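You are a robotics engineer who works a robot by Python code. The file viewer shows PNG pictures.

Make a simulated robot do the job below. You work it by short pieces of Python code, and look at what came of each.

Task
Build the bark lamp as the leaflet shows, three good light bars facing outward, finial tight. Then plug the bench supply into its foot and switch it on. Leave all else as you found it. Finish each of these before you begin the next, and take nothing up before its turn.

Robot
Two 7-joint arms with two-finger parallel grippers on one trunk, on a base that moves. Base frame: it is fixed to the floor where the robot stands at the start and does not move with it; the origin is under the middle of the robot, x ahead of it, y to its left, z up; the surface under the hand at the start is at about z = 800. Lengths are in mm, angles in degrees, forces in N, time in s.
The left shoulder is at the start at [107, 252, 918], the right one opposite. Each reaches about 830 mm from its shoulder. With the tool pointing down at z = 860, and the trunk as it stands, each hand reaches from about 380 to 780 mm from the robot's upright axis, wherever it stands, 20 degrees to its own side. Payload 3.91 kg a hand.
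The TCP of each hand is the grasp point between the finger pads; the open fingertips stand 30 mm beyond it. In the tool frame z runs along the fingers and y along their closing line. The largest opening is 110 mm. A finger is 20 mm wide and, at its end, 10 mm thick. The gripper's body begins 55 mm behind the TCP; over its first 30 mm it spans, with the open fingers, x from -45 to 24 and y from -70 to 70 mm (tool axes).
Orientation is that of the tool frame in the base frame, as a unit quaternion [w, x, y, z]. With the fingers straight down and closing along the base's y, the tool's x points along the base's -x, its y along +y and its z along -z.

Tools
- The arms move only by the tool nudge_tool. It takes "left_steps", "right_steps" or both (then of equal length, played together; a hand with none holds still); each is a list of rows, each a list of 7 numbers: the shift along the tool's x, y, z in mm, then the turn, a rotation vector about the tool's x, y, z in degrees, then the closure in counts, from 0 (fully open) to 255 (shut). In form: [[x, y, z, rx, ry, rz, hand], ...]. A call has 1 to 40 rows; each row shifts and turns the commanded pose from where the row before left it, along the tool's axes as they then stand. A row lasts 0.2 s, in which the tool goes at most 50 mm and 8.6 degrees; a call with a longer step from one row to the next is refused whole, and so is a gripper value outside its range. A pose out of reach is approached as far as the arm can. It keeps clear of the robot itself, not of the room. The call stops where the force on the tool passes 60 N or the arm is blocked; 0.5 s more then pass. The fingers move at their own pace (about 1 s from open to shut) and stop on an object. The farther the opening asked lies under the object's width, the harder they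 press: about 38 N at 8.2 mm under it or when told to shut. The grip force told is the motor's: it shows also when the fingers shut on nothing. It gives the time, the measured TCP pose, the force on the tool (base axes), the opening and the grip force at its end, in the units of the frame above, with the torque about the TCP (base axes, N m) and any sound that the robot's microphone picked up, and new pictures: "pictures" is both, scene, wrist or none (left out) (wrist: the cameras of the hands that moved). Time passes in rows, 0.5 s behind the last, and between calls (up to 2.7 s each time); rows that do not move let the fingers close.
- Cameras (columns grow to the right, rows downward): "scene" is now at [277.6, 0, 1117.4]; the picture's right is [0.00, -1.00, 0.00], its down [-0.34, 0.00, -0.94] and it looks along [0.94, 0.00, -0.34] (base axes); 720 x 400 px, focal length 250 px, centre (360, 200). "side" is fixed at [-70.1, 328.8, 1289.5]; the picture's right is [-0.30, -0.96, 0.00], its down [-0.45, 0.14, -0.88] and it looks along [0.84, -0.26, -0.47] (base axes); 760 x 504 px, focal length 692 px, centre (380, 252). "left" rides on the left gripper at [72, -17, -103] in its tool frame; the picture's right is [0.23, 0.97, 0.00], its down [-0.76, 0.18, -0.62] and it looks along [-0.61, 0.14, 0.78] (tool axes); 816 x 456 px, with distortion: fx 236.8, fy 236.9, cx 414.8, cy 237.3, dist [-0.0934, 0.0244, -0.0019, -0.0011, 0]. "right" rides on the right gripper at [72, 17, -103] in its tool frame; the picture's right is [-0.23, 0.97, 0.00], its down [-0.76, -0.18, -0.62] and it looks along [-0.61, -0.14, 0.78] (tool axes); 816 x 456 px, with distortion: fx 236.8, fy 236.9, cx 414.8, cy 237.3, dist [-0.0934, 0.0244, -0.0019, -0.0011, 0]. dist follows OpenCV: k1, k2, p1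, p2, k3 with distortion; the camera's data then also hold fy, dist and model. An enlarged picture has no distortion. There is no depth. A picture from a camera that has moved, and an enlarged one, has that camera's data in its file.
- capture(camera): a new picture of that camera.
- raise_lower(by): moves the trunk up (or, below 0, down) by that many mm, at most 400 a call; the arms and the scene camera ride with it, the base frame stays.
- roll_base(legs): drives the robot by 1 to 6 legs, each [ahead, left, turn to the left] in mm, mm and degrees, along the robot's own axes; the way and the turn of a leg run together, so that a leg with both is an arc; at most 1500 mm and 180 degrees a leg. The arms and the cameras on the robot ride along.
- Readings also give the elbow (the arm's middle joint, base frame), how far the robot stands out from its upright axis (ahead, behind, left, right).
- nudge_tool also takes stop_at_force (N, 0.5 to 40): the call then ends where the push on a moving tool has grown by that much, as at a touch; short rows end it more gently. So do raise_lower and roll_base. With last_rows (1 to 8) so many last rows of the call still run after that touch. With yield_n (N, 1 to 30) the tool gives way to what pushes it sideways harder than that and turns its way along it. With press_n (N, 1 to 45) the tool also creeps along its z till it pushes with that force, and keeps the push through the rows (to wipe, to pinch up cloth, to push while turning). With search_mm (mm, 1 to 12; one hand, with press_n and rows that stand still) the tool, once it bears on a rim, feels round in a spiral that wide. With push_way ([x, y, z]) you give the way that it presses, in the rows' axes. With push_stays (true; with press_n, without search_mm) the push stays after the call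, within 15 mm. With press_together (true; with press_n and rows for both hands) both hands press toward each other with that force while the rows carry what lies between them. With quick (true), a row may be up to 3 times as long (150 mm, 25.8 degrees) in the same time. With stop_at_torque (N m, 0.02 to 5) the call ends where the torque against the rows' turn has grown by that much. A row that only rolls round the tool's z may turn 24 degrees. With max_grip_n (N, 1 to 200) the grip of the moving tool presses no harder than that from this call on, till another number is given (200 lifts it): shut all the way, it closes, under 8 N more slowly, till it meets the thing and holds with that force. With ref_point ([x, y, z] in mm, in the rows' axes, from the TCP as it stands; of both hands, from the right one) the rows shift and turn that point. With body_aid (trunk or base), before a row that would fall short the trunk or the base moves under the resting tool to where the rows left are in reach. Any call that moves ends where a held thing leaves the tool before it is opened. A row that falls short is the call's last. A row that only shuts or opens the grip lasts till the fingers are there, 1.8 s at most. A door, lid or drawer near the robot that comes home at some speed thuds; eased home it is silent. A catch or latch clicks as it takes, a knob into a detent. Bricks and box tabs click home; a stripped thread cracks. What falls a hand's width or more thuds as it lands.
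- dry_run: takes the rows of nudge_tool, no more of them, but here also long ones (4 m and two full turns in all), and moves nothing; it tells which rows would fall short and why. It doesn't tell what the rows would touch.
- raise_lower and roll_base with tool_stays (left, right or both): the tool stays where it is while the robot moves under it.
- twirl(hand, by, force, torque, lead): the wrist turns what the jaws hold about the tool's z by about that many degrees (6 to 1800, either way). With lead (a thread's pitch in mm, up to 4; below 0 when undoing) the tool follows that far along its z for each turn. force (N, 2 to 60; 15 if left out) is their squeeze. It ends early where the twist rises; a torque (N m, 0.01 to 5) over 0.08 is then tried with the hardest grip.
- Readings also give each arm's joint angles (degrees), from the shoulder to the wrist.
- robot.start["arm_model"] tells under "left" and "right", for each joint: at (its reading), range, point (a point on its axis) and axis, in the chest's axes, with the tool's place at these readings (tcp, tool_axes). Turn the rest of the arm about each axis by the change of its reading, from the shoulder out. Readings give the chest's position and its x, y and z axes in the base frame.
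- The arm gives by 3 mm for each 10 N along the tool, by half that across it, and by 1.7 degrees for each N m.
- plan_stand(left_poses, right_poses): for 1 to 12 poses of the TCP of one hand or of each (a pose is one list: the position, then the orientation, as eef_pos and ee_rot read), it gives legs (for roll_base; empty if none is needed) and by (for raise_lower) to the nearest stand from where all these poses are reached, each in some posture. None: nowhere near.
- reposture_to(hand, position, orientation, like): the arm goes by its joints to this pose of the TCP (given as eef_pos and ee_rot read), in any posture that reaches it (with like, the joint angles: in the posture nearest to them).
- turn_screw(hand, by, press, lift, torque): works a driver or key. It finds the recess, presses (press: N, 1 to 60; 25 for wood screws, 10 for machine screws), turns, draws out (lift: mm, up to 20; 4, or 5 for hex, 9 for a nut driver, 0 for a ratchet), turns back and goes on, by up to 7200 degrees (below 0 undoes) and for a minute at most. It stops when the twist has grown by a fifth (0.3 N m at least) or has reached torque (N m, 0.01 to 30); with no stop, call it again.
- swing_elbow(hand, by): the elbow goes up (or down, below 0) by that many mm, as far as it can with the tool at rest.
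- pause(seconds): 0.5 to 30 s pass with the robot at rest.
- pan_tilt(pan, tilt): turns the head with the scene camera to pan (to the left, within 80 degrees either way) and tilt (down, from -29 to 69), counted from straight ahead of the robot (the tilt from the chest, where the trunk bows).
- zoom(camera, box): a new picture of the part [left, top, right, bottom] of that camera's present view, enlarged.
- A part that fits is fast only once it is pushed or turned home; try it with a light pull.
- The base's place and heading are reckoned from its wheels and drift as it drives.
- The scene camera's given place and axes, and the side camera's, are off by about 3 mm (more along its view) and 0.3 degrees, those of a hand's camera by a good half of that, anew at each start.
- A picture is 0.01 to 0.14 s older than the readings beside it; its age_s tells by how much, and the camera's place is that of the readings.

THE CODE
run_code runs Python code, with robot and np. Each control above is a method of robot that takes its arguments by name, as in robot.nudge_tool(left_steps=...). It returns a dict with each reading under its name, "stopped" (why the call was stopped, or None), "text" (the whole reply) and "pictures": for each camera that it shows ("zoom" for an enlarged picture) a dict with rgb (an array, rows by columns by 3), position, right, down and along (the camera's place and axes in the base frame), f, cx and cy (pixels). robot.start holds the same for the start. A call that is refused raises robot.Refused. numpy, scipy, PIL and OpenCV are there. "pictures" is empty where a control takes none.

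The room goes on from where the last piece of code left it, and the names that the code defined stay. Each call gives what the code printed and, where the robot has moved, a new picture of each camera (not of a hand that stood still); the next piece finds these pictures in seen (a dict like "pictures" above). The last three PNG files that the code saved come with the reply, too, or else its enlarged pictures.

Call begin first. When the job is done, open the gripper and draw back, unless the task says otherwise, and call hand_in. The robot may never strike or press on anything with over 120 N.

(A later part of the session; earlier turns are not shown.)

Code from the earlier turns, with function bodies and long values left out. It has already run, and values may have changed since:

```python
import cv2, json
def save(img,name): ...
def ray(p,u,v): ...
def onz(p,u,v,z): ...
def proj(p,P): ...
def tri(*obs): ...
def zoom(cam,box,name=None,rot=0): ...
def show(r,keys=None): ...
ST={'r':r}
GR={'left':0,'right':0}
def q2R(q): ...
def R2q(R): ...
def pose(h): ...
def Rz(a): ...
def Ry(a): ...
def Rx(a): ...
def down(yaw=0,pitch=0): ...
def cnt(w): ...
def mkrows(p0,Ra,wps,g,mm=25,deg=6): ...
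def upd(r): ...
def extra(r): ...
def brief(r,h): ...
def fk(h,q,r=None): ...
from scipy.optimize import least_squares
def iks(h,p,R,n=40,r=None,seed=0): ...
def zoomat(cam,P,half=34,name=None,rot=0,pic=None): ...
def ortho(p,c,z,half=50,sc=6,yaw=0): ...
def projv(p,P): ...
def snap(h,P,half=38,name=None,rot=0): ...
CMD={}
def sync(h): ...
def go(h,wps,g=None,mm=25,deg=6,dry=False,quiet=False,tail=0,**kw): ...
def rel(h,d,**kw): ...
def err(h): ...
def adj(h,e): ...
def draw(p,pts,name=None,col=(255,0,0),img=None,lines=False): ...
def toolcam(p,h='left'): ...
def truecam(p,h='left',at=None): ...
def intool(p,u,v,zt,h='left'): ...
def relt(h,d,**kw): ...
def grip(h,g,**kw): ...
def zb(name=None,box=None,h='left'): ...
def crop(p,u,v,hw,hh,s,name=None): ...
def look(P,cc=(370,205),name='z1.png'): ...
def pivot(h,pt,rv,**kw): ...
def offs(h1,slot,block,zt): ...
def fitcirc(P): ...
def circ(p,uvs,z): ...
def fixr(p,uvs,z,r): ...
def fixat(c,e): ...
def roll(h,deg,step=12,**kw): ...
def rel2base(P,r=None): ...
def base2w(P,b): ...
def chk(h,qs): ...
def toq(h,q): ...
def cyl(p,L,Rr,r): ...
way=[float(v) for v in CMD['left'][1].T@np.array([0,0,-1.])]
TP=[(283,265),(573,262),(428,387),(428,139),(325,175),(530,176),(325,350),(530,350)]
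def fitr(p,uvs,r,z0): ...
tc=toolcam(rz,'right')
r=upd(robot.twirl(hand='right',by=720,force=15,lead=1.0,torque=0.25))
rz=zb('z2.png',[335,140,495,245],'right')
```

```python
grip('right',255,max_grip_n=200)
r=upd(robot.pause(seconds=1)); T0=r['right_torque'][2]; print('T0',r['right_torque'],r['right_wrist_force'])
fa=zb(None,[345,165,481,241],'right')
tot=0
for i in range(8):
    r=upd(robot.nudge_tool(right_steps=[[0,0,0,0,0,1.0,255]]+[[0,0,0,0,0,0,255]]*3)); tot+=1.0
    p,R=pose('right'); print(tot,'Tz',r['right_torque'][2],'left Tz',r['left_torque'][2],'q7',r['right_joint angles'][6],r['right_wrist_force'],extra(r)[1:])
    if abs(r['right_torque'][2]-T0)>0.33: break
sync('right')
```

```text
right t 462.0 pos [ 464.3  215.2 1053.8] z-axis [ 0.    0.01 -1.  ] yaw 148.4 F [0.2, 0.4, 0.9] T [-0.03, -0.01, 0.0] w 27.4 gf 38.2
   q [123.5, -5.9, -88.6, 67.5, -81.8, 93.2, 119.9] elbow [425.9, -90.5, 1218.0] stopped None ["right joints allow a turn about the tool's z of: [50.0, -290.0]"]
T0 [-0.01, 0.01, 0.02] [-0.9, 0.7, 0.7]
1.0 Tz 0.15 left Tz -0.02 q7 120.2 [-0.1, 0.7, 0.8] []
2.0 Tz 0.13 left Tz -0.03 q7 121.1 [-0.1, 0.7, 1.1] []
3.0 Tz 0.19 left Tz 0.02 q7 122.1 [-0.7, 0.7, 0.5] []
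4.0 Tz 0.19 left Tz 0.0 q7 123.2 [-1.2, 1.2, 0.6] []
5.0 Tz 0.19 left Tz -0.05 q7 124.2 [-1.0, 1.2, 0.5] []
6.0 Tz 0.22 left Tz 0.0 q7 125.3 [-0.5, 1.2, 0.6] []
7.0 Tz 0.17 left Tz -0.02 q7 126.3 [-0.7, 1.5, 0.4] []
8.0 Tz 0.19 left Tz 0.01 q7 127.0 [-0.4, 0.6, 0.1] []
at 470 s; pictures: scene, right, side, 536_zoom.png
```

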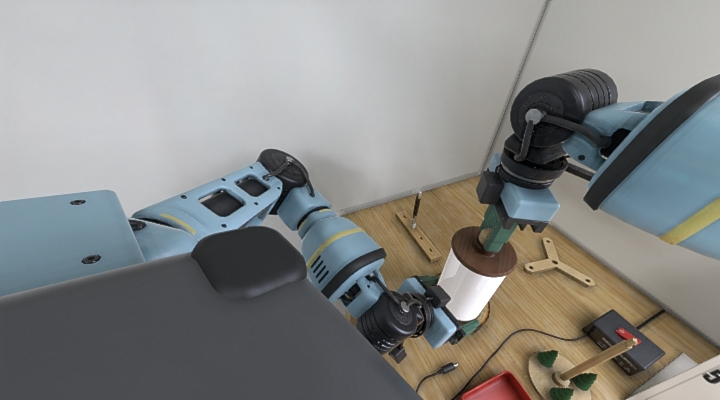

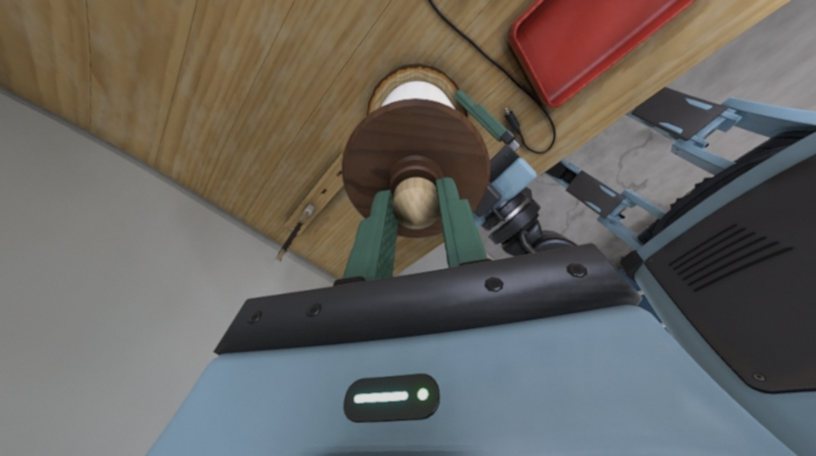

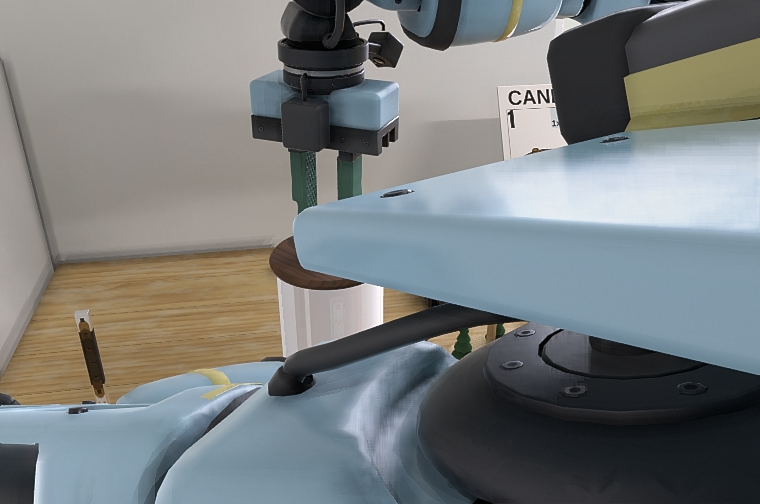

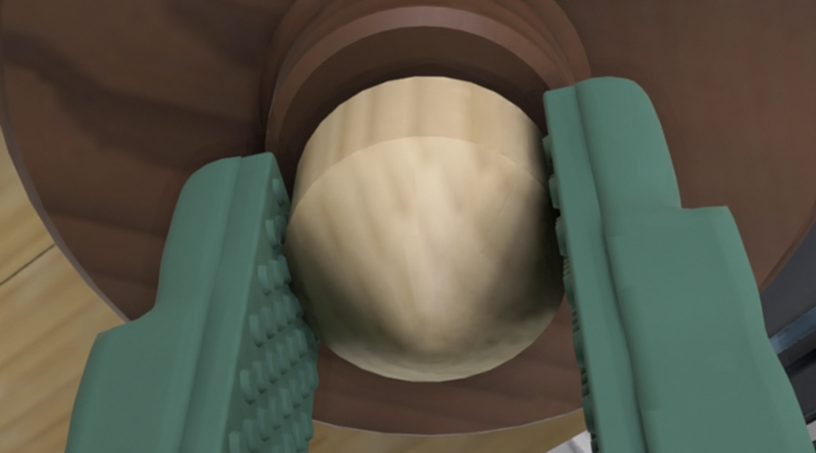

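```python
fb=zb(None,[345,165,481,241],'right')
def enh(im):
    g=cv2.cvtColor(im,cv2.COLOR_RGB2GRAY).astype(np.float32); d=g/cv2.GaussianBlur(g,(0,0),12); return np.repeat(np.clip((d-1)*900+128,0,255)[...,None],3,2)
save(np.hstack([enh(fa['rgb'])[50:410,240:620],enh(fb['rgb'])[50:410,240:620]]),'z1.png')
l3=zb('z2.png',[300,90,520,290])
```

```text
at 470 s; pictures: z1.png, z2.png
```

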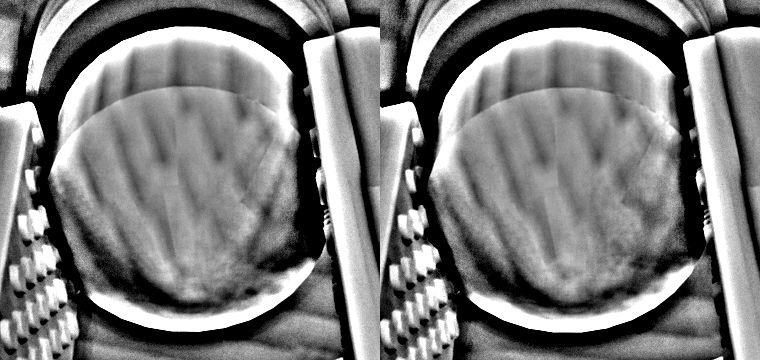

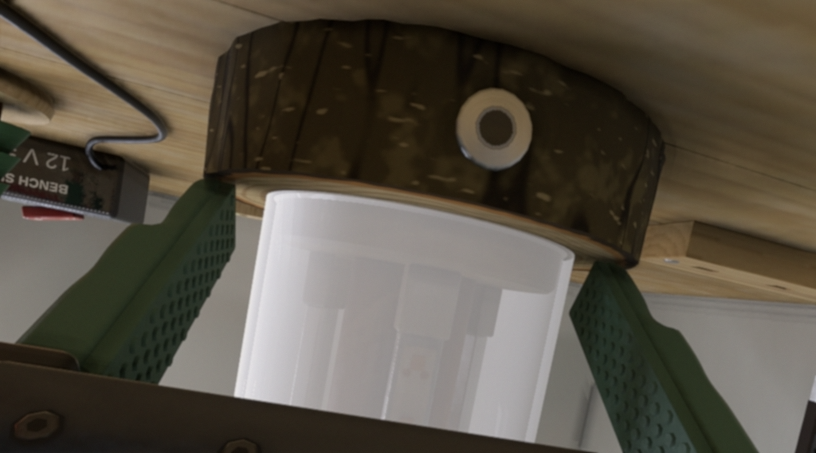

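```python
LOG=[]
def creep(n,step,lim):
    global tot
    for i in range(n):
        r=upd(robot.nudge_tool(right_steps=[[0,0,0,0,0,step,255]]+[[0,0,0,0,0,0,255]]*3)); tot+=step
        LOG.append((tot,r['right_torque'][2])); print(tot,'Tz',r['right_torque'][2],'left Tz',r['left_torque'][2],'q7',r['right_joint angles'][6],r['right_wrist_force'],extra(r)[1:])
        if r['right_torque'][2]>lim or r['stopped'] or 'heard' in r['text']: break
    sync('right')
creep(12,3.0,0.36)
fb=zb(None,[345,165,481,241],'right')
save(np.hstack([enh(fa['rgb'])[50:410,240:620],enh(fb['rgb'])[50:410,240:620]]),'z1.png')
```

```text
11.0 Tz 0.23 left Tz 0.01 q7 130.2 [0.2, 0.8, 1.7] []
14.0 Tz 0.21 left Tz -0.02 q7 133.3 [-1.6, -0.2, 0.7] []
17.0 Tz 0.23 left Tz -0.05 q7 136.0 [0.1, 0.9, 0.7] []
20.0 Tz 0.18 left Tz -0.02 q7 139.1 [-1.8, 1.7, 0.5] []
23.0 Tz 0.27 left Tz 0.01 q7 142.1 [-1.0, 0.6, 0.7] []
26.0 Tz 0.28 left Tz -0.05 q7 145.1 [-1.1, 0.9, 0.3] []
29.0 Tz 0.23 left Tz 0.0 q7 148.2 [0.2, 0.7, 0.6] []
32.0 Tz 0.23 left Tz 0.0 q7 151.1 [0.3, 0.8, 0.8] []
35.0 Tz 0.25 left Tz -0.03 q7 154.1 [-1.0, 1.6, 0.3] []
38.0 Tz 0.27 left Tz -0.02 q7 157.1 [-0.2, 1.4, 2.1] []
41.0 Tz 0.28 left Tz -0.06 q7 159.8 [-0.5, 0.8, 0.0] []
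44.0 Tz 0.25 left Tz -0.03 q7 162.9 [-0.2, 0.8, 0.4] []
at 481 s; pictures: scene, right, side, z1.png
```

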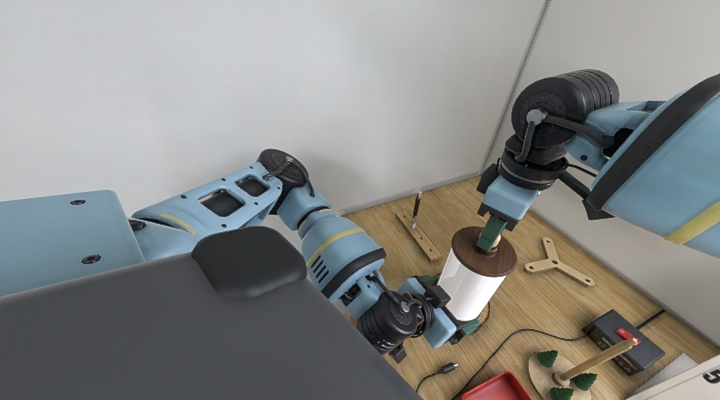

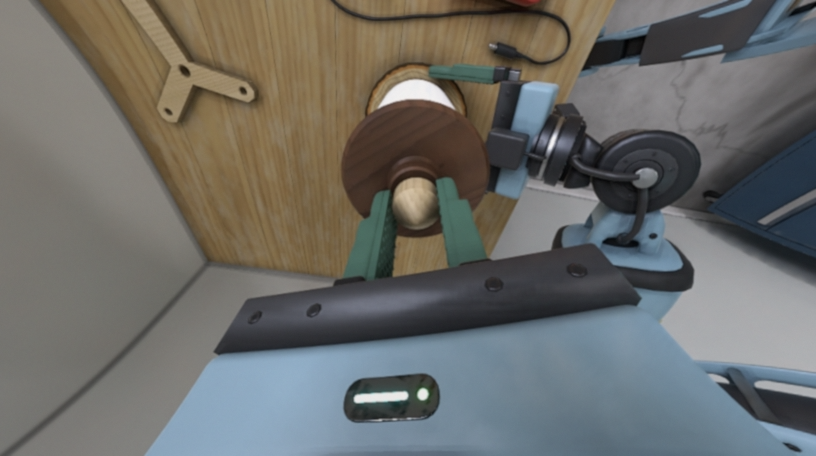

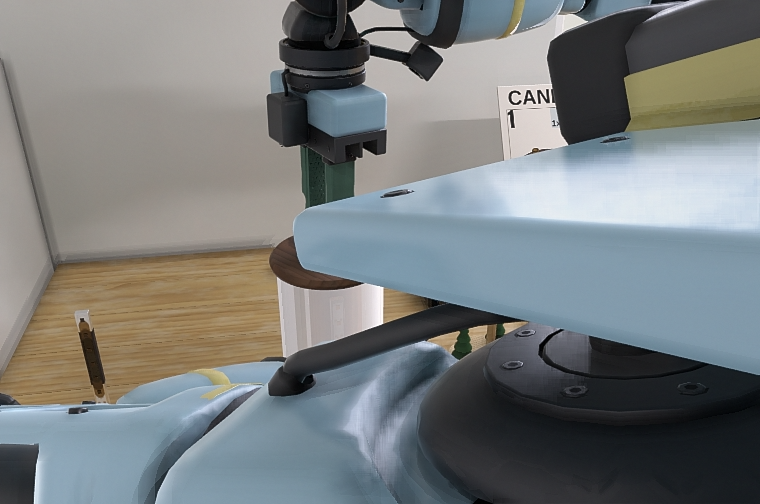

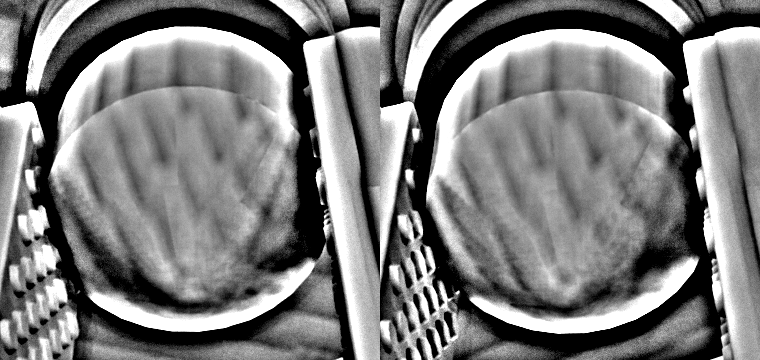

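```python
grip('right',cnt(42))
roll('right',-130,20)
rz=zb('z2.png',[345,165,481,241],'right')
grip('right',255)
fa=zb(None,[345,165,481,241],'right')
def creep2(n,step,lim):
    global tot
    for i in range(n):
        r=upd(robot.nudge_tool(right_steps=[[0,0,0,0,0,step/2,255]]*2+[[0,0,0,0,0,0,255]]*3)); tot+=step
        ts=[r['right_torque'][2]]
        for k in range(2):
            r2=upd(robot.pause(seconds=0.5)); ts.append(r2['right_torque'][2])
        LOG.append((tot,np.mean(ts))); print(tot,'Tz',ts,round(np.mean(ts),3),'left Tz',r['left_torque'][2],'q7',r['right_joint angles'][6],r['right_wrist_force'],extra(r)[1:])
        if np.mean(ts)>lim or r['stopped'] or 'heard' in r['text']: break
    sync('right')
creep2(12,5.0,0.365)
fb=zb(None,[345,165,481,241],'right')
save(np.hstack([enh(fa['rgb'])[50:410,240:620],enh(fb['rgb'])[50:410,240:620]]),'z1.png')
l3=zb('z3.png',[300,90,520,290])
```

```text
right t 482.0 pos [ 464.2  212.9 1053.3] z-axis [ 0.    0.01 -1.  ] yaw 104.5 F [0.1, 1.1, -0.1] T [0.03, 0.02, 0.01] w 41.2 gf 0.2
   q [124.5, -5.8, -90.2, 67.5, -80.0, 92.1, 163.7] elbow [428.6, -91.9, 1223.3] stopped None ["right joints allow a turn about the tool's z of: [10.0, -330.0]"]
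right t 483.9 pos [ 464.   213.4 1053. ] z-axis [ 0.    0.01 -1.  ] yaw -125.4 F [-0.1, 0.1, 0.0] T [0.02, 0.0, 0.0] w 41.2 gf 0.1
   q [121.5, -6.1, -85.9, 67.2, -84.5, 95.4, 33.9] elbow [430.1, -91.9, 1206.4] stopped None ["right joints allow a turn about the tool's z of: [140.0, -200.0]"]
right t 484.8 pos [ 464.7  213.6 1054.6] z-axis [ 0.    0.01 -1.  ] yaw -125.2 F [-0.5, 0.8, 0.3] T [0.03, 0.02, 0.06] w 27.8 gf 38.3
   q [121.6, -6.1, -85.8, 67.3, -84.5, 95.4, 33.8] elbow [428.2, -90.4, 1207.3] stopped None ["right joints allow a turn about the tool's z of: [140.0, -200.0]"]
49.0 Tz [0.11, 0.02, 0.03] 0.053 left Tz 0.02 q7 38.7 [-0.9, 0.2, 2.1] []
54.0 Tz [0.32, 0.23, 0.15] 0.233 left Tz -0.01 q7 43.3 [-1.2, 0.4, 0.2] []
59.0 Tz [0.26, 0.23, 0.13] 0.207 left Tz 0.01 q7 48.2 [-0.4, 0.4, 2.2] []
64.0 Tz [0.31, 0.22, 0.24] 0.257 left Tz -0.06 q7 53.1 [-0.2, 0.0, 0.3] []
69.0 Tz [0.32, 0.2, 0.16] 0.227 left Tz -0.02 q7 58.1 [-1.8, -1.9, 0.9] []
74.0 Tz [0.3, 0.22, 0.17] 0.23 left Tz -0.04 q7 63.2 [-1.7, 1.4, 0.9] []
79.0 Tz [0.41, 0.29, 0.18] 0.293 left Tz 0.0 q7 68.3 [-1.0, 3.0, 1.7] []
84.0 Tz [0.36, 0.31, 0.23] 0.3 left Tz -0.04 q7 73.2 [-1.0, 2.2, 0.2] []
89.0 Tz [0.21, 0.18, 0.12] 0.17 left Tz 0.01 q7 78.4 [-0.6, 1.6, 1.6] []
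94.0 Tz [0.33, 0.28, 0.16] 0.257 left Tz -0.01 q7 83.2 [-1.2, 0.7, 0.7] []
99.0 Tz [0.3, 0.23, 0.17] 0.233 left Tz -0.07 q7 88.4 [-0.7, 0.9, 1.0] []
104.0 Tz [0.23, 0.15, 0.12] 0.167 left Tz -0.01 q7 93.4 [-0.9, 2.0, 1.2] []
at 510 s; pictures: scene, right, side, z2.png, z1.png, z3.png
```

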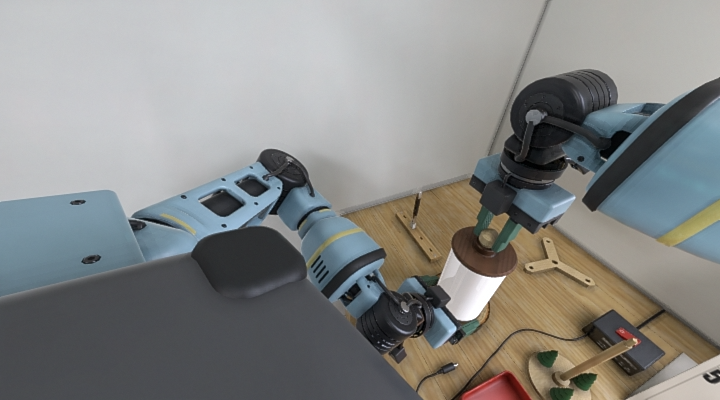

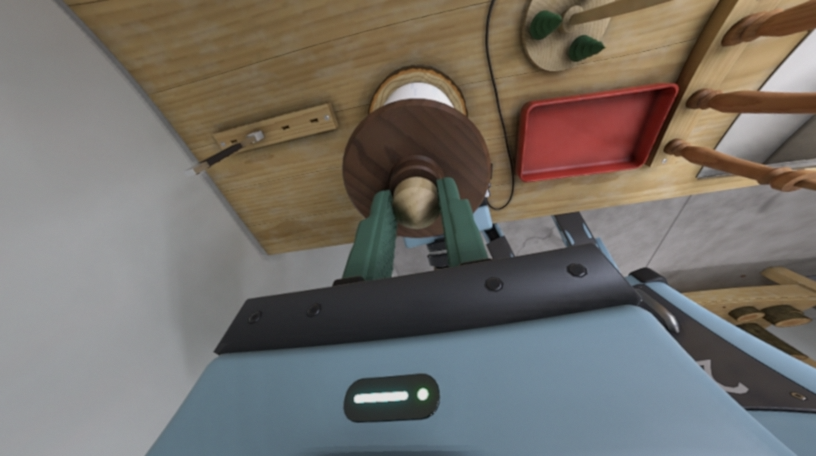

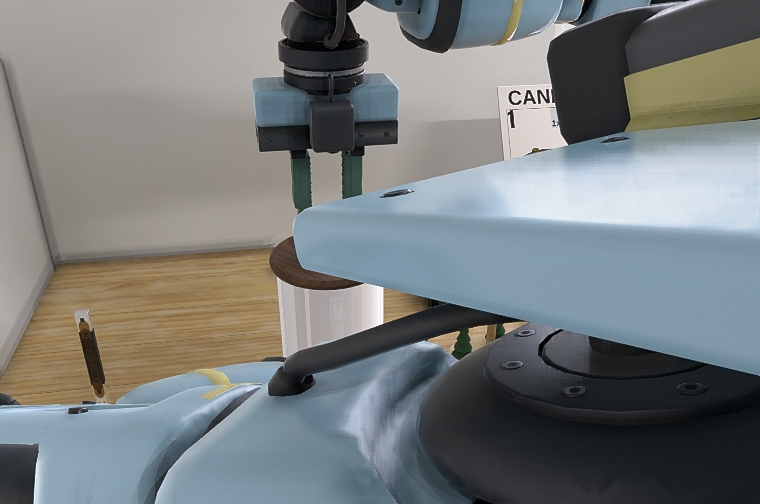

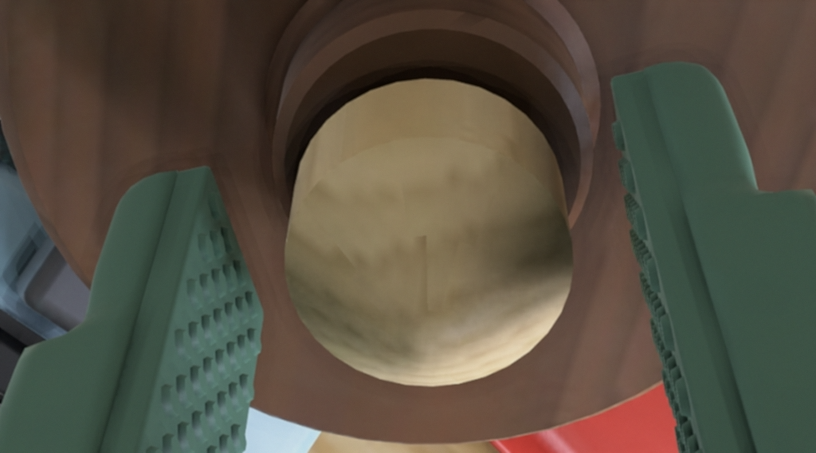

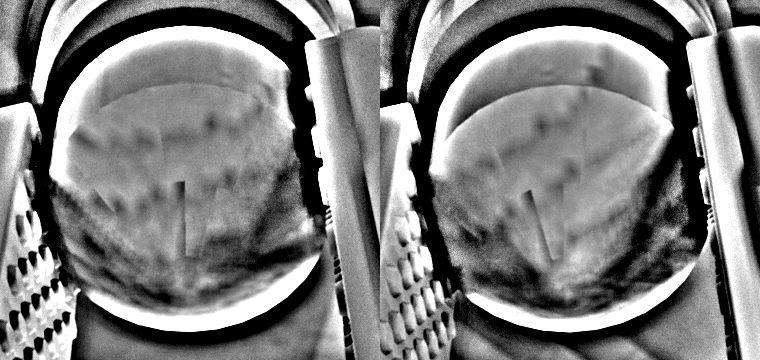

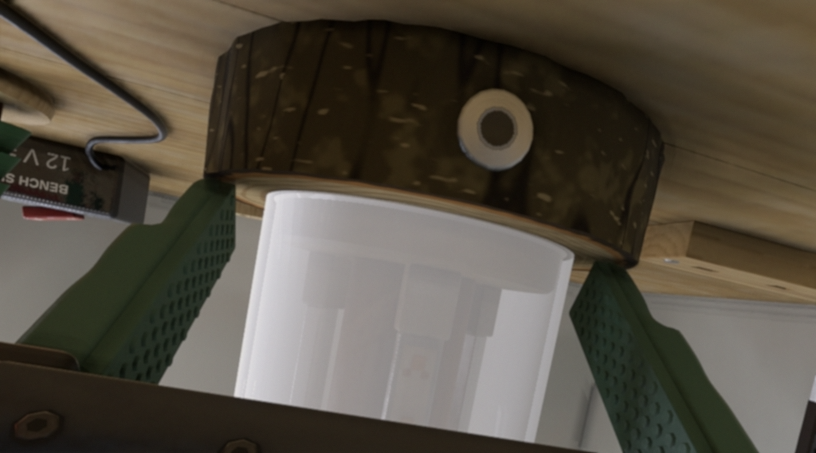

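```python
grip('right',cnt(58))
r=upd(robot.nudge_tool(left_steps=[[0,0,0,0,0,0,GR['left']]]*6,press_n=1.5,push_way=way)); sync('left'); brief(r,'left')
rel('left',[0,0,12],mm=3,tail=2)
sync('left')
go('left',[([385,214,878],down(0,55))],mm=8,stop_at_force=5)
wp=[([368,214,905],down(0,38)),([365,190,915],down(0,22)),([365,130,900],down(0,20))]
x=go('left',wp,dry=True)
E=[]
if 'every row is in reach' in x['text']:
    for w in wp: go('left',[w],mm=12,deg=4,g=cnt(40),quiet=True); E.append(err('left'))
    brief(ST['r'],'left'); print(np.array(E))
    p1=snap('left',[370,127,806],60,'z1.png'); p1['cmd']=CMD['left']
```

```text
right t 511.2 pos [ 464.9  213.3 1054.1] z-axis [ 0.01  0.01 -1.  ] yaw 174.5 F [-0.2, 0.7, 0.0] T [-0.03, 0.02, 0.0] w 58.0 gf 0.1
   q [122.5, -5.8, -87.3, 67.6, -83.1, 94.1, 94.1] elbow [427.8, -93.7, 1211.7] stopped None ["right joints allow a turn about the tool's z of: [80.0, -260.0]"]
left t 512.6 pos [421.6 213.9 854.5] z-axis [ 0.82  0.   -0.57] yaw 0.2 F [0.5, 0.5, 1.3] T [-0.03, 0.0, 0.01] w 100.2 gf 0.0
   q [95.0, 39.3, -112.0, 128.7, -1.4, -75.3, 98.9] elbow [205.8, 498.9, 1061.7] stopped None ["left joints allow a turn about the tool's z of: [300.0, -170.0]"]
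left t 513.9 pos [421.7 213.9 865.9] z-axis [ 0.82  0.   -0.57] yaw 0.2 F [0.0, 0.2, 0.2] T [-0.01, 0.05, 0.04] w 100.2 gf 0.1
   q [96.0, 39.9, -111.1, 130.0, 0.3, -75.9, 97.9] elbow [203.6, 500.5, 1068.4] stopped None ["left joints allow a turn about the tool's z of: [300.0, -170.0]"]
left t 515.8 pos [386.2 214.6 879.1] z-axis [ 0.82  0.   -0.57] yaw 0.2 F [0.6, 0.9, 0.1] T [-0.01, 0.0, 0.02] w 100.2 gf 0.0
   q [94.9, 42.1, -112.1, 137.3, -1.9, -81.3, 97.9] elbow [190.7, 508.9, 1066.4] stopped None ["left joints allow a turn about the tool's z of: [300.0, -170.0]"]
every row is in reach
left t 520.4 pos [364.9 129.3 901.4] z-axis [ 0.34 -0.   -0.94] yaw -0.0 F [-0.1, -0.4, -0.8] T [0.01, -0.02, 0.0] w 40.2 gf 0.0
   q [106.7, 24.4, -97.9, 129.5, 56.8, -86.8, 92.7] elbow [277.8, 434.9, 1106.5] stopped None ["left joints allow a turn about the tool's z of: [300.0, -100.0]"]
[[ 1.7  -0.2   0.    0.04 -0.07 -0.47]
 [ 0.4  -0.6   0.9  -0.2  -0.01 -0.16]
 [-0.1  -0.7   1.4  -0.11 -0.15 -0.02]]
at 520 s; pictures: scene, right, left, side, z1.png
```

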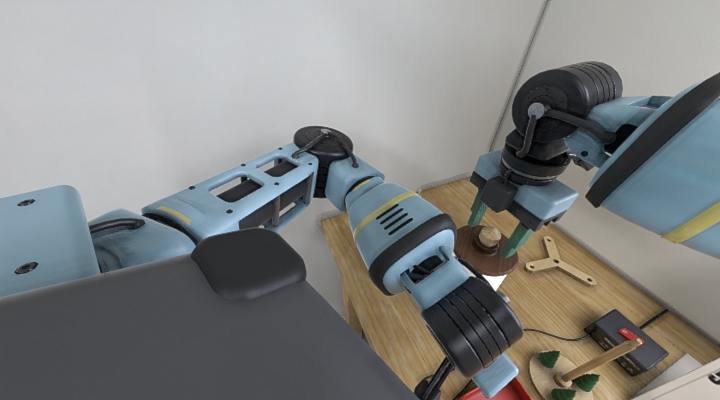

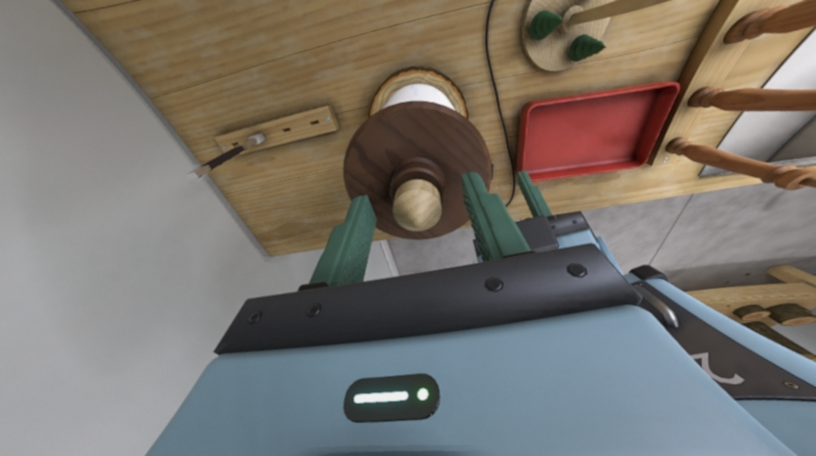

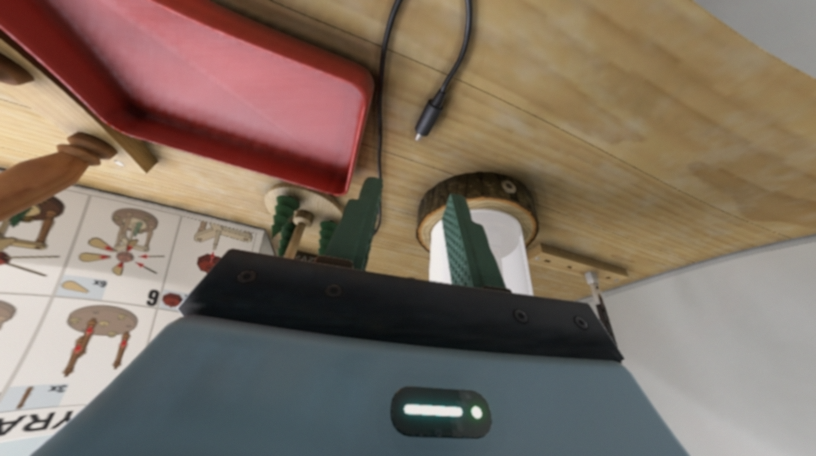

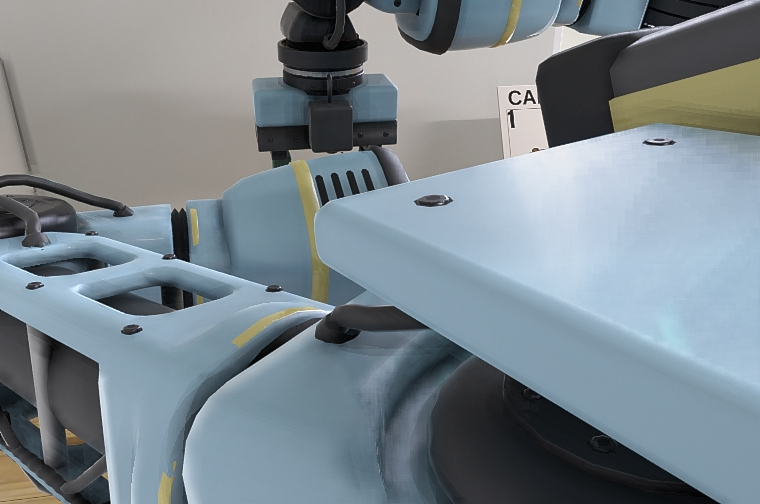

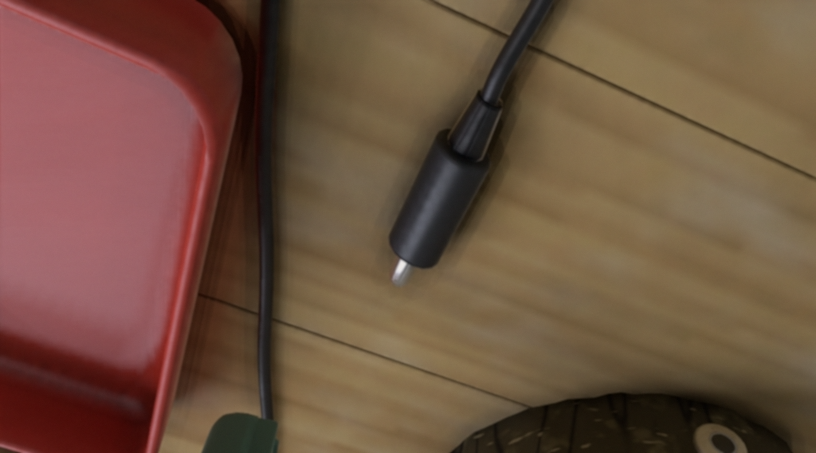

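```python
e=np.mean(E[1:],0); adj('left',e); t=truecam(p1,at=fixat(p1['cmd'],e))
def grid(im,c,half,sc,step=10):
    im=im.copy(); n=im.shape[0]
    for k in np.arange(np.ceil((c[0]-half)/step)*step,c[0]+half,step):
        i=int(round((half-(k-c[0]))*sc)); cv2.line(im,(0,i),(12,i),(0,255,255),1); cv2.putText(im,str(int(k)),(14,i+4),0,0.4,(0,255,255),1)
    for k in np.arange(np.ceil((c[1]-half)/step)*step,c[1]+half,step):
        j=int(round((half-(k-c[1]))*sc)); cv2.line(im,(j,0),(j,12),(0,255,255),1); cv2.putText(im,str(int(k)),(j-12,24),0,0.4,(0,255,255),1)
    return im
im=ortho(t,[360,127],806,40,10); save(grid(np.clip(im*1.5,0,255).astype(np.uint8),[360,127],40,10),'z1.png')
```

```text
at 520 s; pictures: z1.png
```

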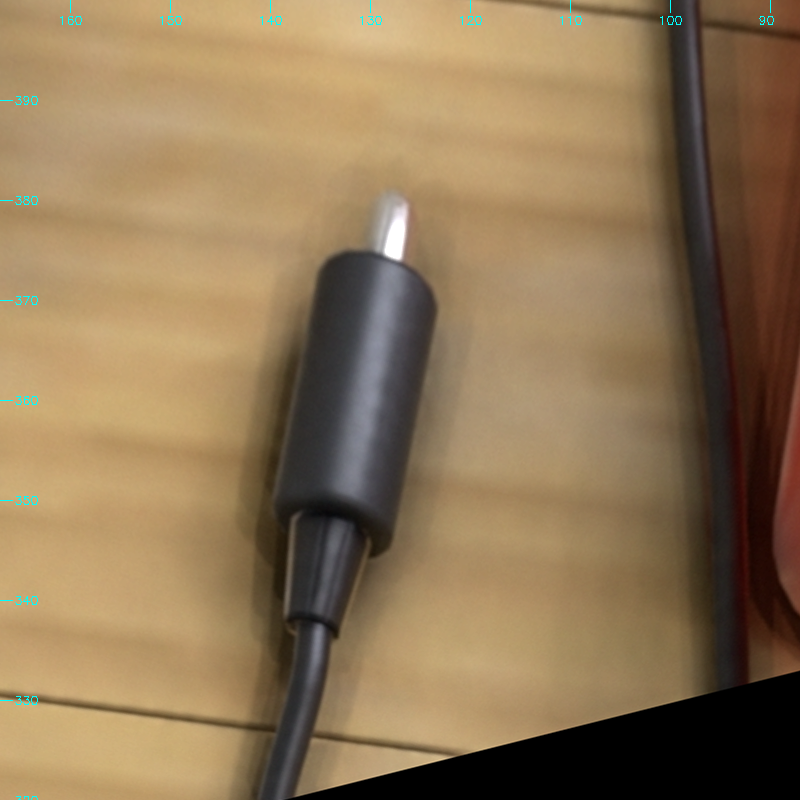

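```python
Rp=down(-11.3,15)
go('left',[([352.2,132.9,870],Rp)],mm=10,deg=4,g=cnt(26),quiet=True)
go('left',[([352.2,132.9,848],Rp)],mm=5,stop_at_force=3,tail=2); print(err('left'))
p2=zb('z1.png',[345,130,481,230])
t=truecam(p2,at=p2['cmd'])
im=ortho(t,[360,131],806,30,12); save(grid(np.clip(im*1.5,0,255).astype(np.uint8),[360,131],30,12),'z2.png')
```

```text
left t 523.1 pos [351.9 133.  847.1] z-axis [ 0.25 -0.05 -0.97] yaw -11.3 F [-0.1, 0.1, 0.6] T [-0.01, 0.0, -0.01] w 26.0 gf 0.1
   q [103.0, 26.0, -103.4, 126.6, 55.4, -79.1, 79.7] elbow [269.8, 442.5, 1082.7] stopped None ["left joints allow a turn about the tool's z of: [290.0, -130.0]"]
[-0.3   0.1  -0.9   0.25  0.31 -0.02]
at 523 s; pictures: scene, left, side, z1.png, z2.png
```

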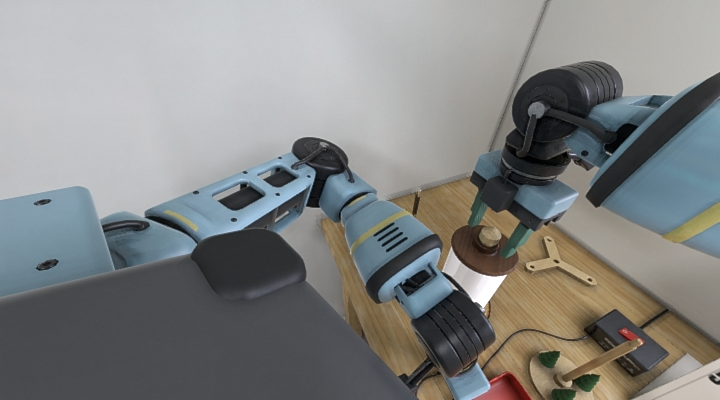

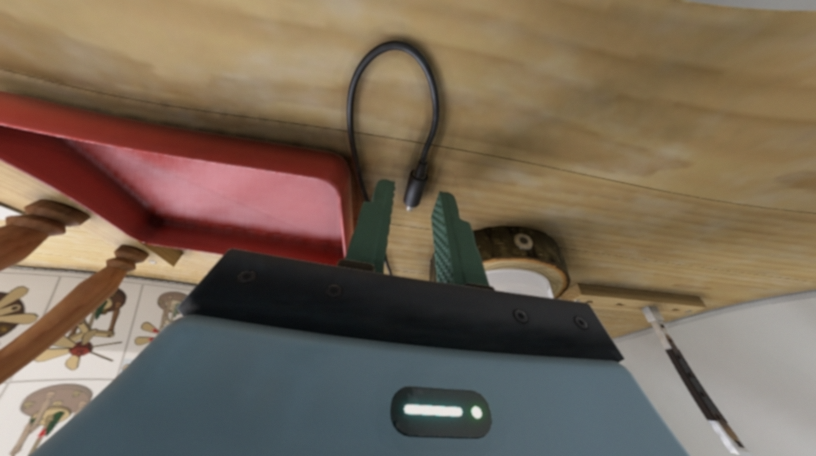

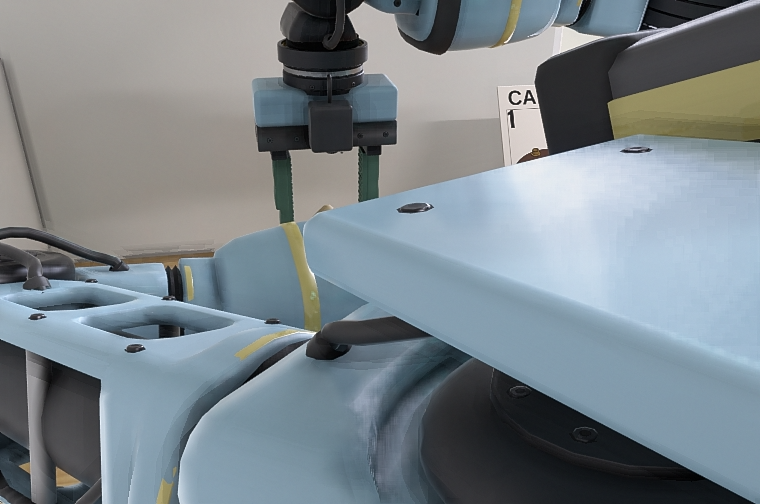

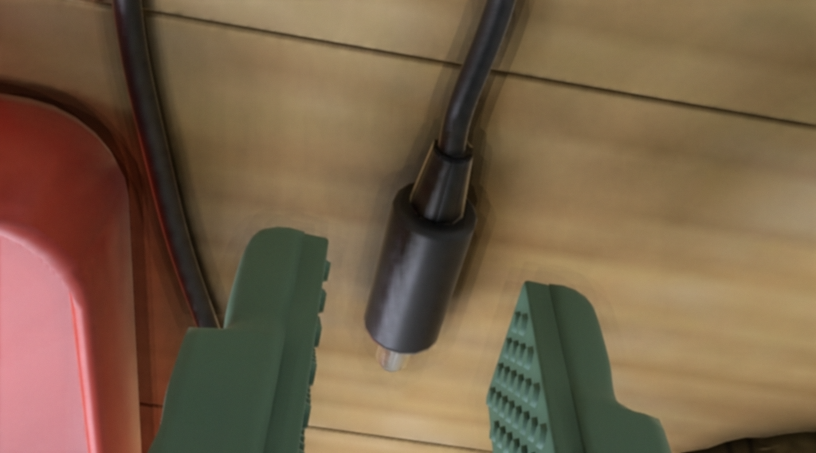

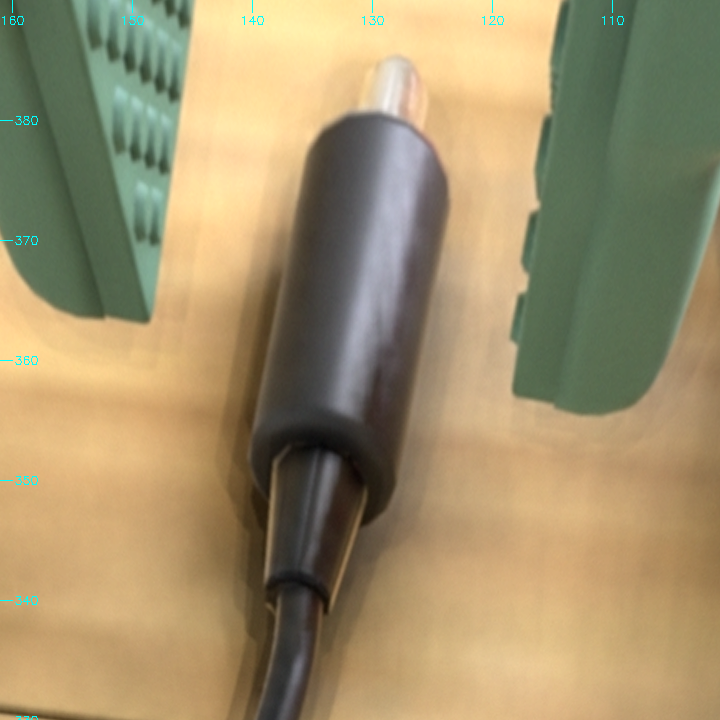

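```python
pl=robot.capture(camera='left')['pictures']['left']
save(pl['rgb'],'l.png')
sc=robot.capture(camera='scene')['pictures']['scene']
save(sc['rgb'],'s.png')
z=zoomat('left',[362,132,806],45,'z.png')
```

```text
at 523 s; pictures: l.png, s.png, z.png
```

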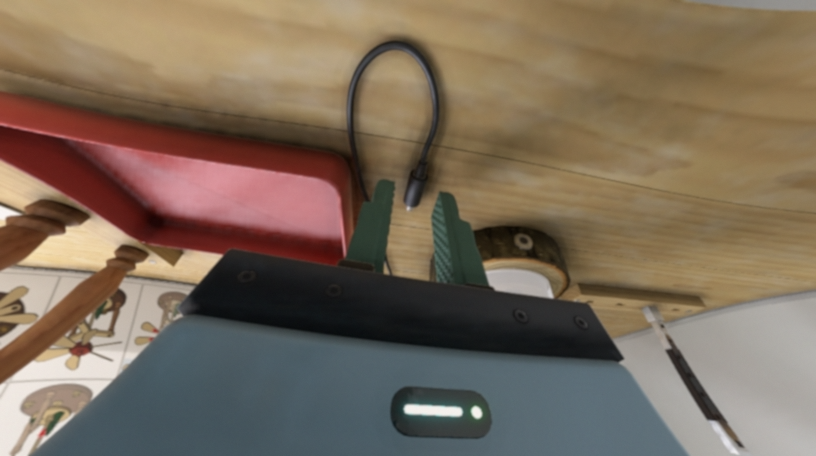

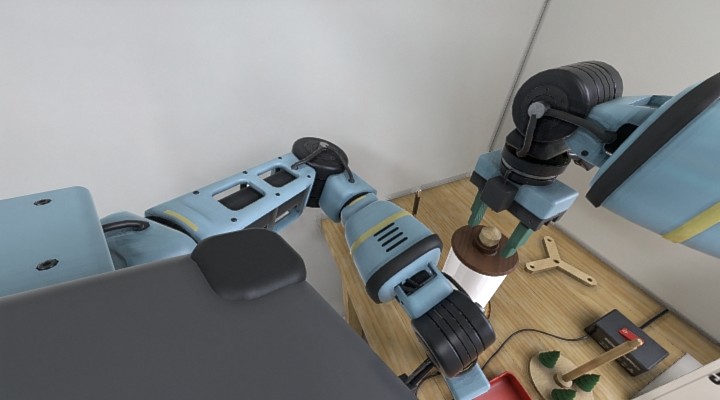

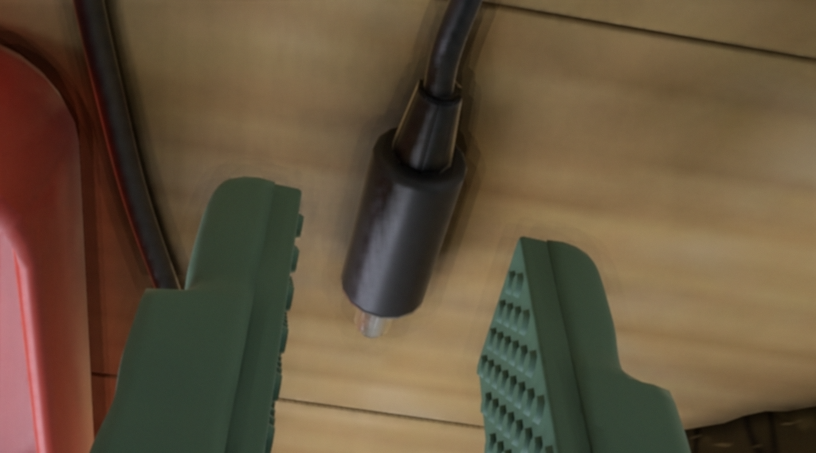

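```python
Rp=down(-11.3,15)
r=go('left',[((353.2,133.0,838),Rp)],mm=5,max_grip_n=200)
r=go('left',[((353.2,133.0,828),Rp)],mm=1,stop_at_force=4)
print(CMD['left'][0])
z=zb('z.png',box=[330,140,490,230])
```

```text
left t 524.0 pos [353.1 132.9 837.7] z-axis [ 0.25 -0.05 -0.97] yaw -11.5 F [-0.6, 0.3, -0.2] T [0.0, 0.01, 0.01] w 26.0 gf 0.1
   q [101.9, 26.0, -104.0, 125.7, 54.0, -78.4, 79.3] elbow [265.3, 441.5, 1077.7] stopped None ["left joints allow a turn about the tool's z of: [290.0, -140.0]"]
left t 526.4 pos [352.7 133.4 829.8] z-axis [ 0.25 -0.05 -0.97] yaw -11.4 F [-0.5, 0.3, 1.3] T [0.02, 0.0, 0.01] w 26.0 gf 0.1
   q [101.2, 26.0, -104.4, 125.2, 53.2, -78.0, 79.2] elbow [266.4, 443.4, 1075.5] stopped stopped in row 9 (left hand): the force on the tool changed by as much as was asked; the commanded pose now lies on the row's line, as far along as the tool got ["left joints allow a turn about the tool's z of: [290.0, -140.0]", "stopped in row 9 (left hand): the force on the tool changed by as much as was asked; the commanded pose now lies on the row's line, as far along as the tool got"]
[352.7 133.4 829.8]
at 526 s; pictures: scene, left, side, z.png
```

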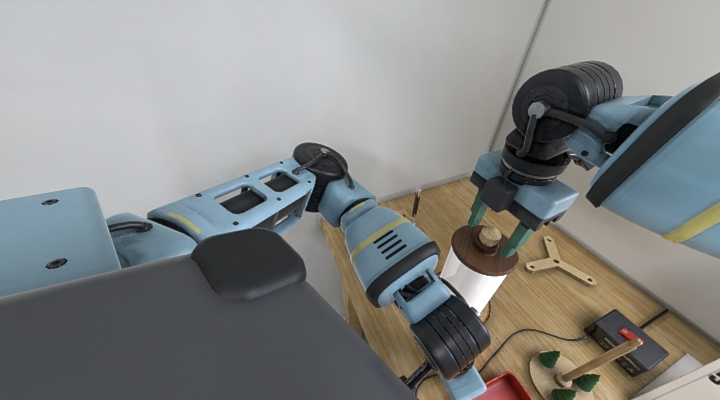

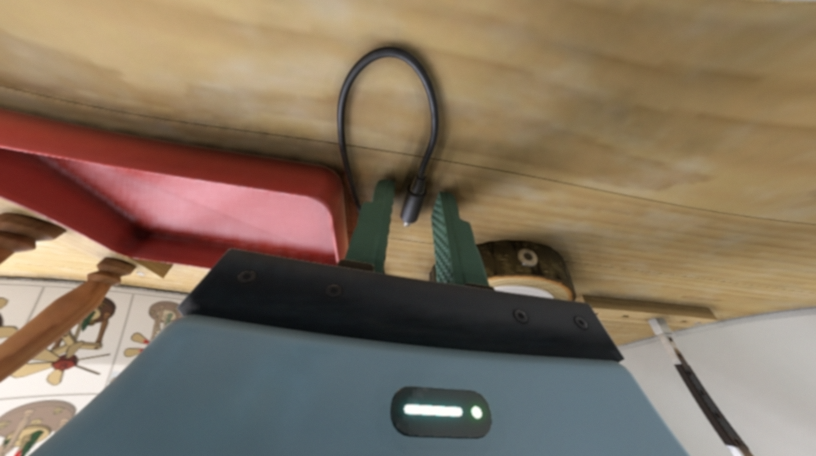

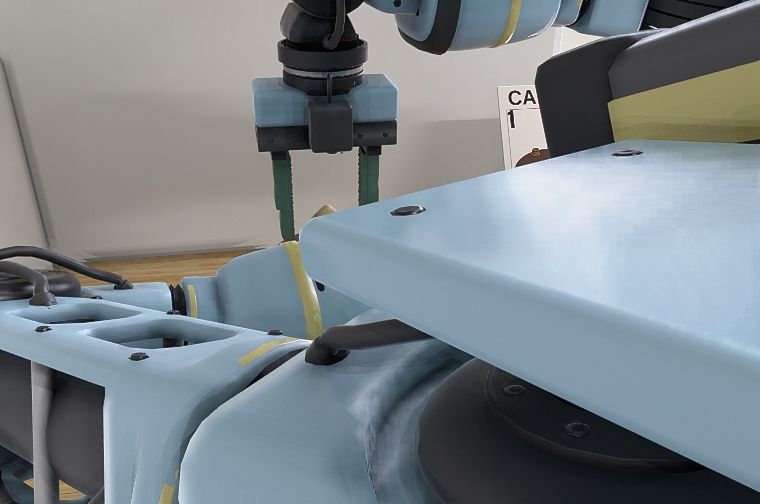

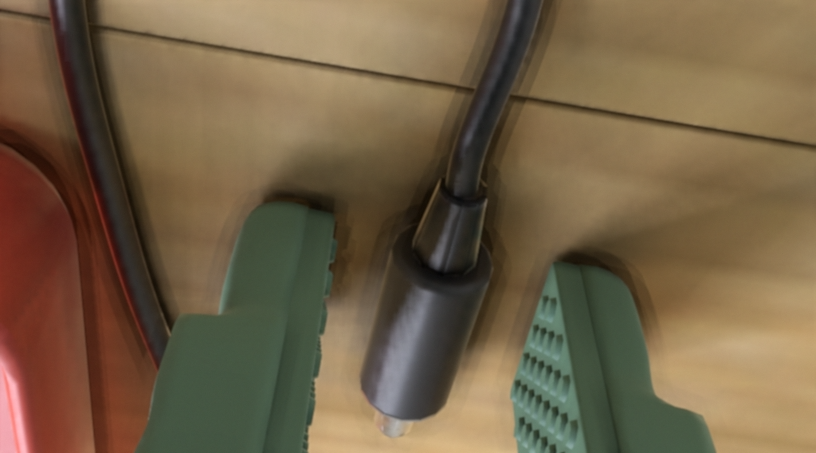

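```python
za=z
tc=truecam(za)
print('pose',pose('left')[0])
p,R=CMD['left']
for nm,(u,v),zz in [('front top edge',(400,420),812),('rear top edge',(437,292),812),('tip top',(392,437),808.5),('relief rear top',(462,203),810)]:
    P=onz(tc,u,v,zz); print(nm,P, R.T@(P-p))
# finger corners in tool frame
t=toolcam(za)
img=za['rgb'].copy()
for sy in(-1,1):
    pts=np.array([[10,13*sy,30],[-10,13*sy,30],[-10,13*sy,0],[10,13*sy,0]])
    uv=projv(t,pts); cv2.polylines(img,[uv.round().astype(np.int32)],True,(255,255,0),1)
save(img,'o.png')
save(ortho(tc,(360,132),806,30,10),'o2.png')
```

```text
pose [352.7 133.4 829.8]
front top edge [370.51 129.59 812.  ] [-13.12  -0.27  21.83]
rear top edge [347.42 133.85 812.  ] [ 9.6  -0.67 15.89]
tip top [378.36 128.23 808.5 ] [-19.94  -0.05  27.22]
relief rear top [336.03 136.16 810.  ] [21.34 -0.66 14.89]
at 526 s; pictures: o.png, o2.png
```

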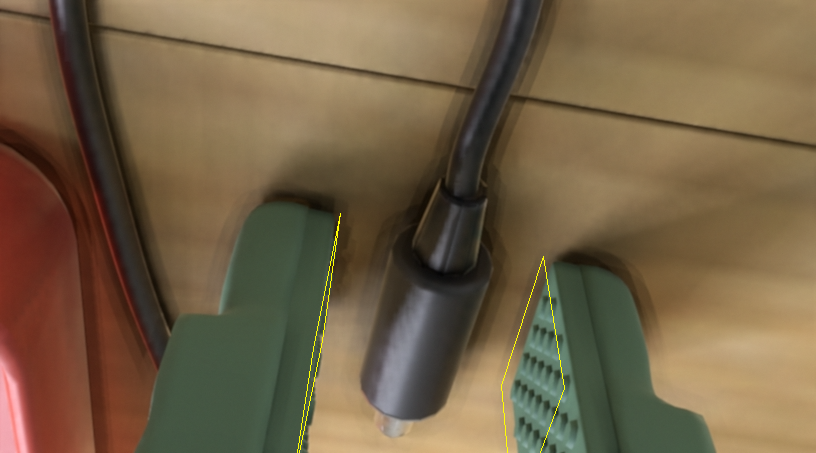

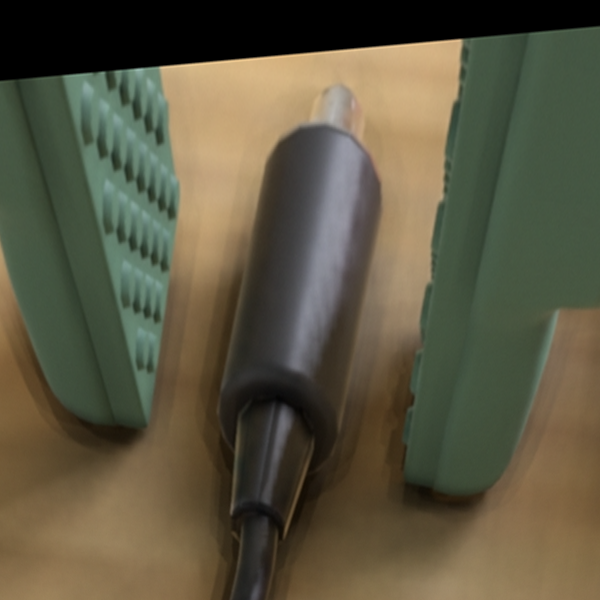

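```python
r=go('left',[((351.9,133.1,831.0),Rp)],mm=2)
r=grip('left',cnt(14))
r=grip('left',255)
zg=zb('z1.png',box=[330,150,490,240])
r=go('left',[((351.9,133.1,846),Rp)],mm=4)
zg2=zb('z2.png',box=[330,150,490,240])
```

```text
left t 526.8 pos [351.9 134.5 833.3] z-axis [ 0.26 -0.05 -0.96] yaw -11.5 F [0.7, -0.8, -0.2] T [0.0, -0.01, 0.04] w 26.0 gf 0.1
   q [101.2, 26.2, -104.4, 125.6, 52.7, -78.0, 79.4] elbow [266.5, 444.5, 1073.6] stopped None ["left joints allow a turn about the tool's z of: [290.0, -140.0]"]
left t 527.8 pos [351.9 134.5 833.3] z-axis [ 0.26 -0.05 -0.96] yaw -11.5 F [-0.5, 0.8, -0.3] T [0.04, -0.01, 0.0] w 13.9 gf 0.1
   q [101.2, 26.2, -104.3, 125.6, 52.7, -78.0, 79.4] elbow [266.5, 444.5, 1073.6] stopped None ["left joints allow a turn about the tool's z of: [290.0, -140.0]"]
left t 528.8 pos [351.9 134.5 833.3] z-axis [ 0.26 -0.05 -0.96] yaw -11.5 F [0.1, -0.2, -0.4] T [-0.03, 0.01, 0.01] w 10.7 gf 37.7
   q [101.2, 26.2, -104.3, 125.6, 52.7, -78.0, 79.4] elbow [266.5, 444.5, 1073.6] stopped None ["left joints allow a turn about the tool's z of: [290.0, -140.0]"]
left t 529.9 pos [352.5 133.8 847.5] z-axis [ 0.26 -0.05 -0.96] yaw -11.5 F [0.4, -0.5, 0.8] T [-0.02, -0.05, 0.02] w 10.7 gf 37.4
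   q [102.4, 26.5, -102.9, 126.9, 54.7, -79.2, 79.5] elbow [265.4, 442.9, 1080.8] stopped None ["left joints allow a turn about the tool's z of: [290.0, -130.0]"]
at 530 s; pictures: scene, left, side, z1.png, z2.png
```

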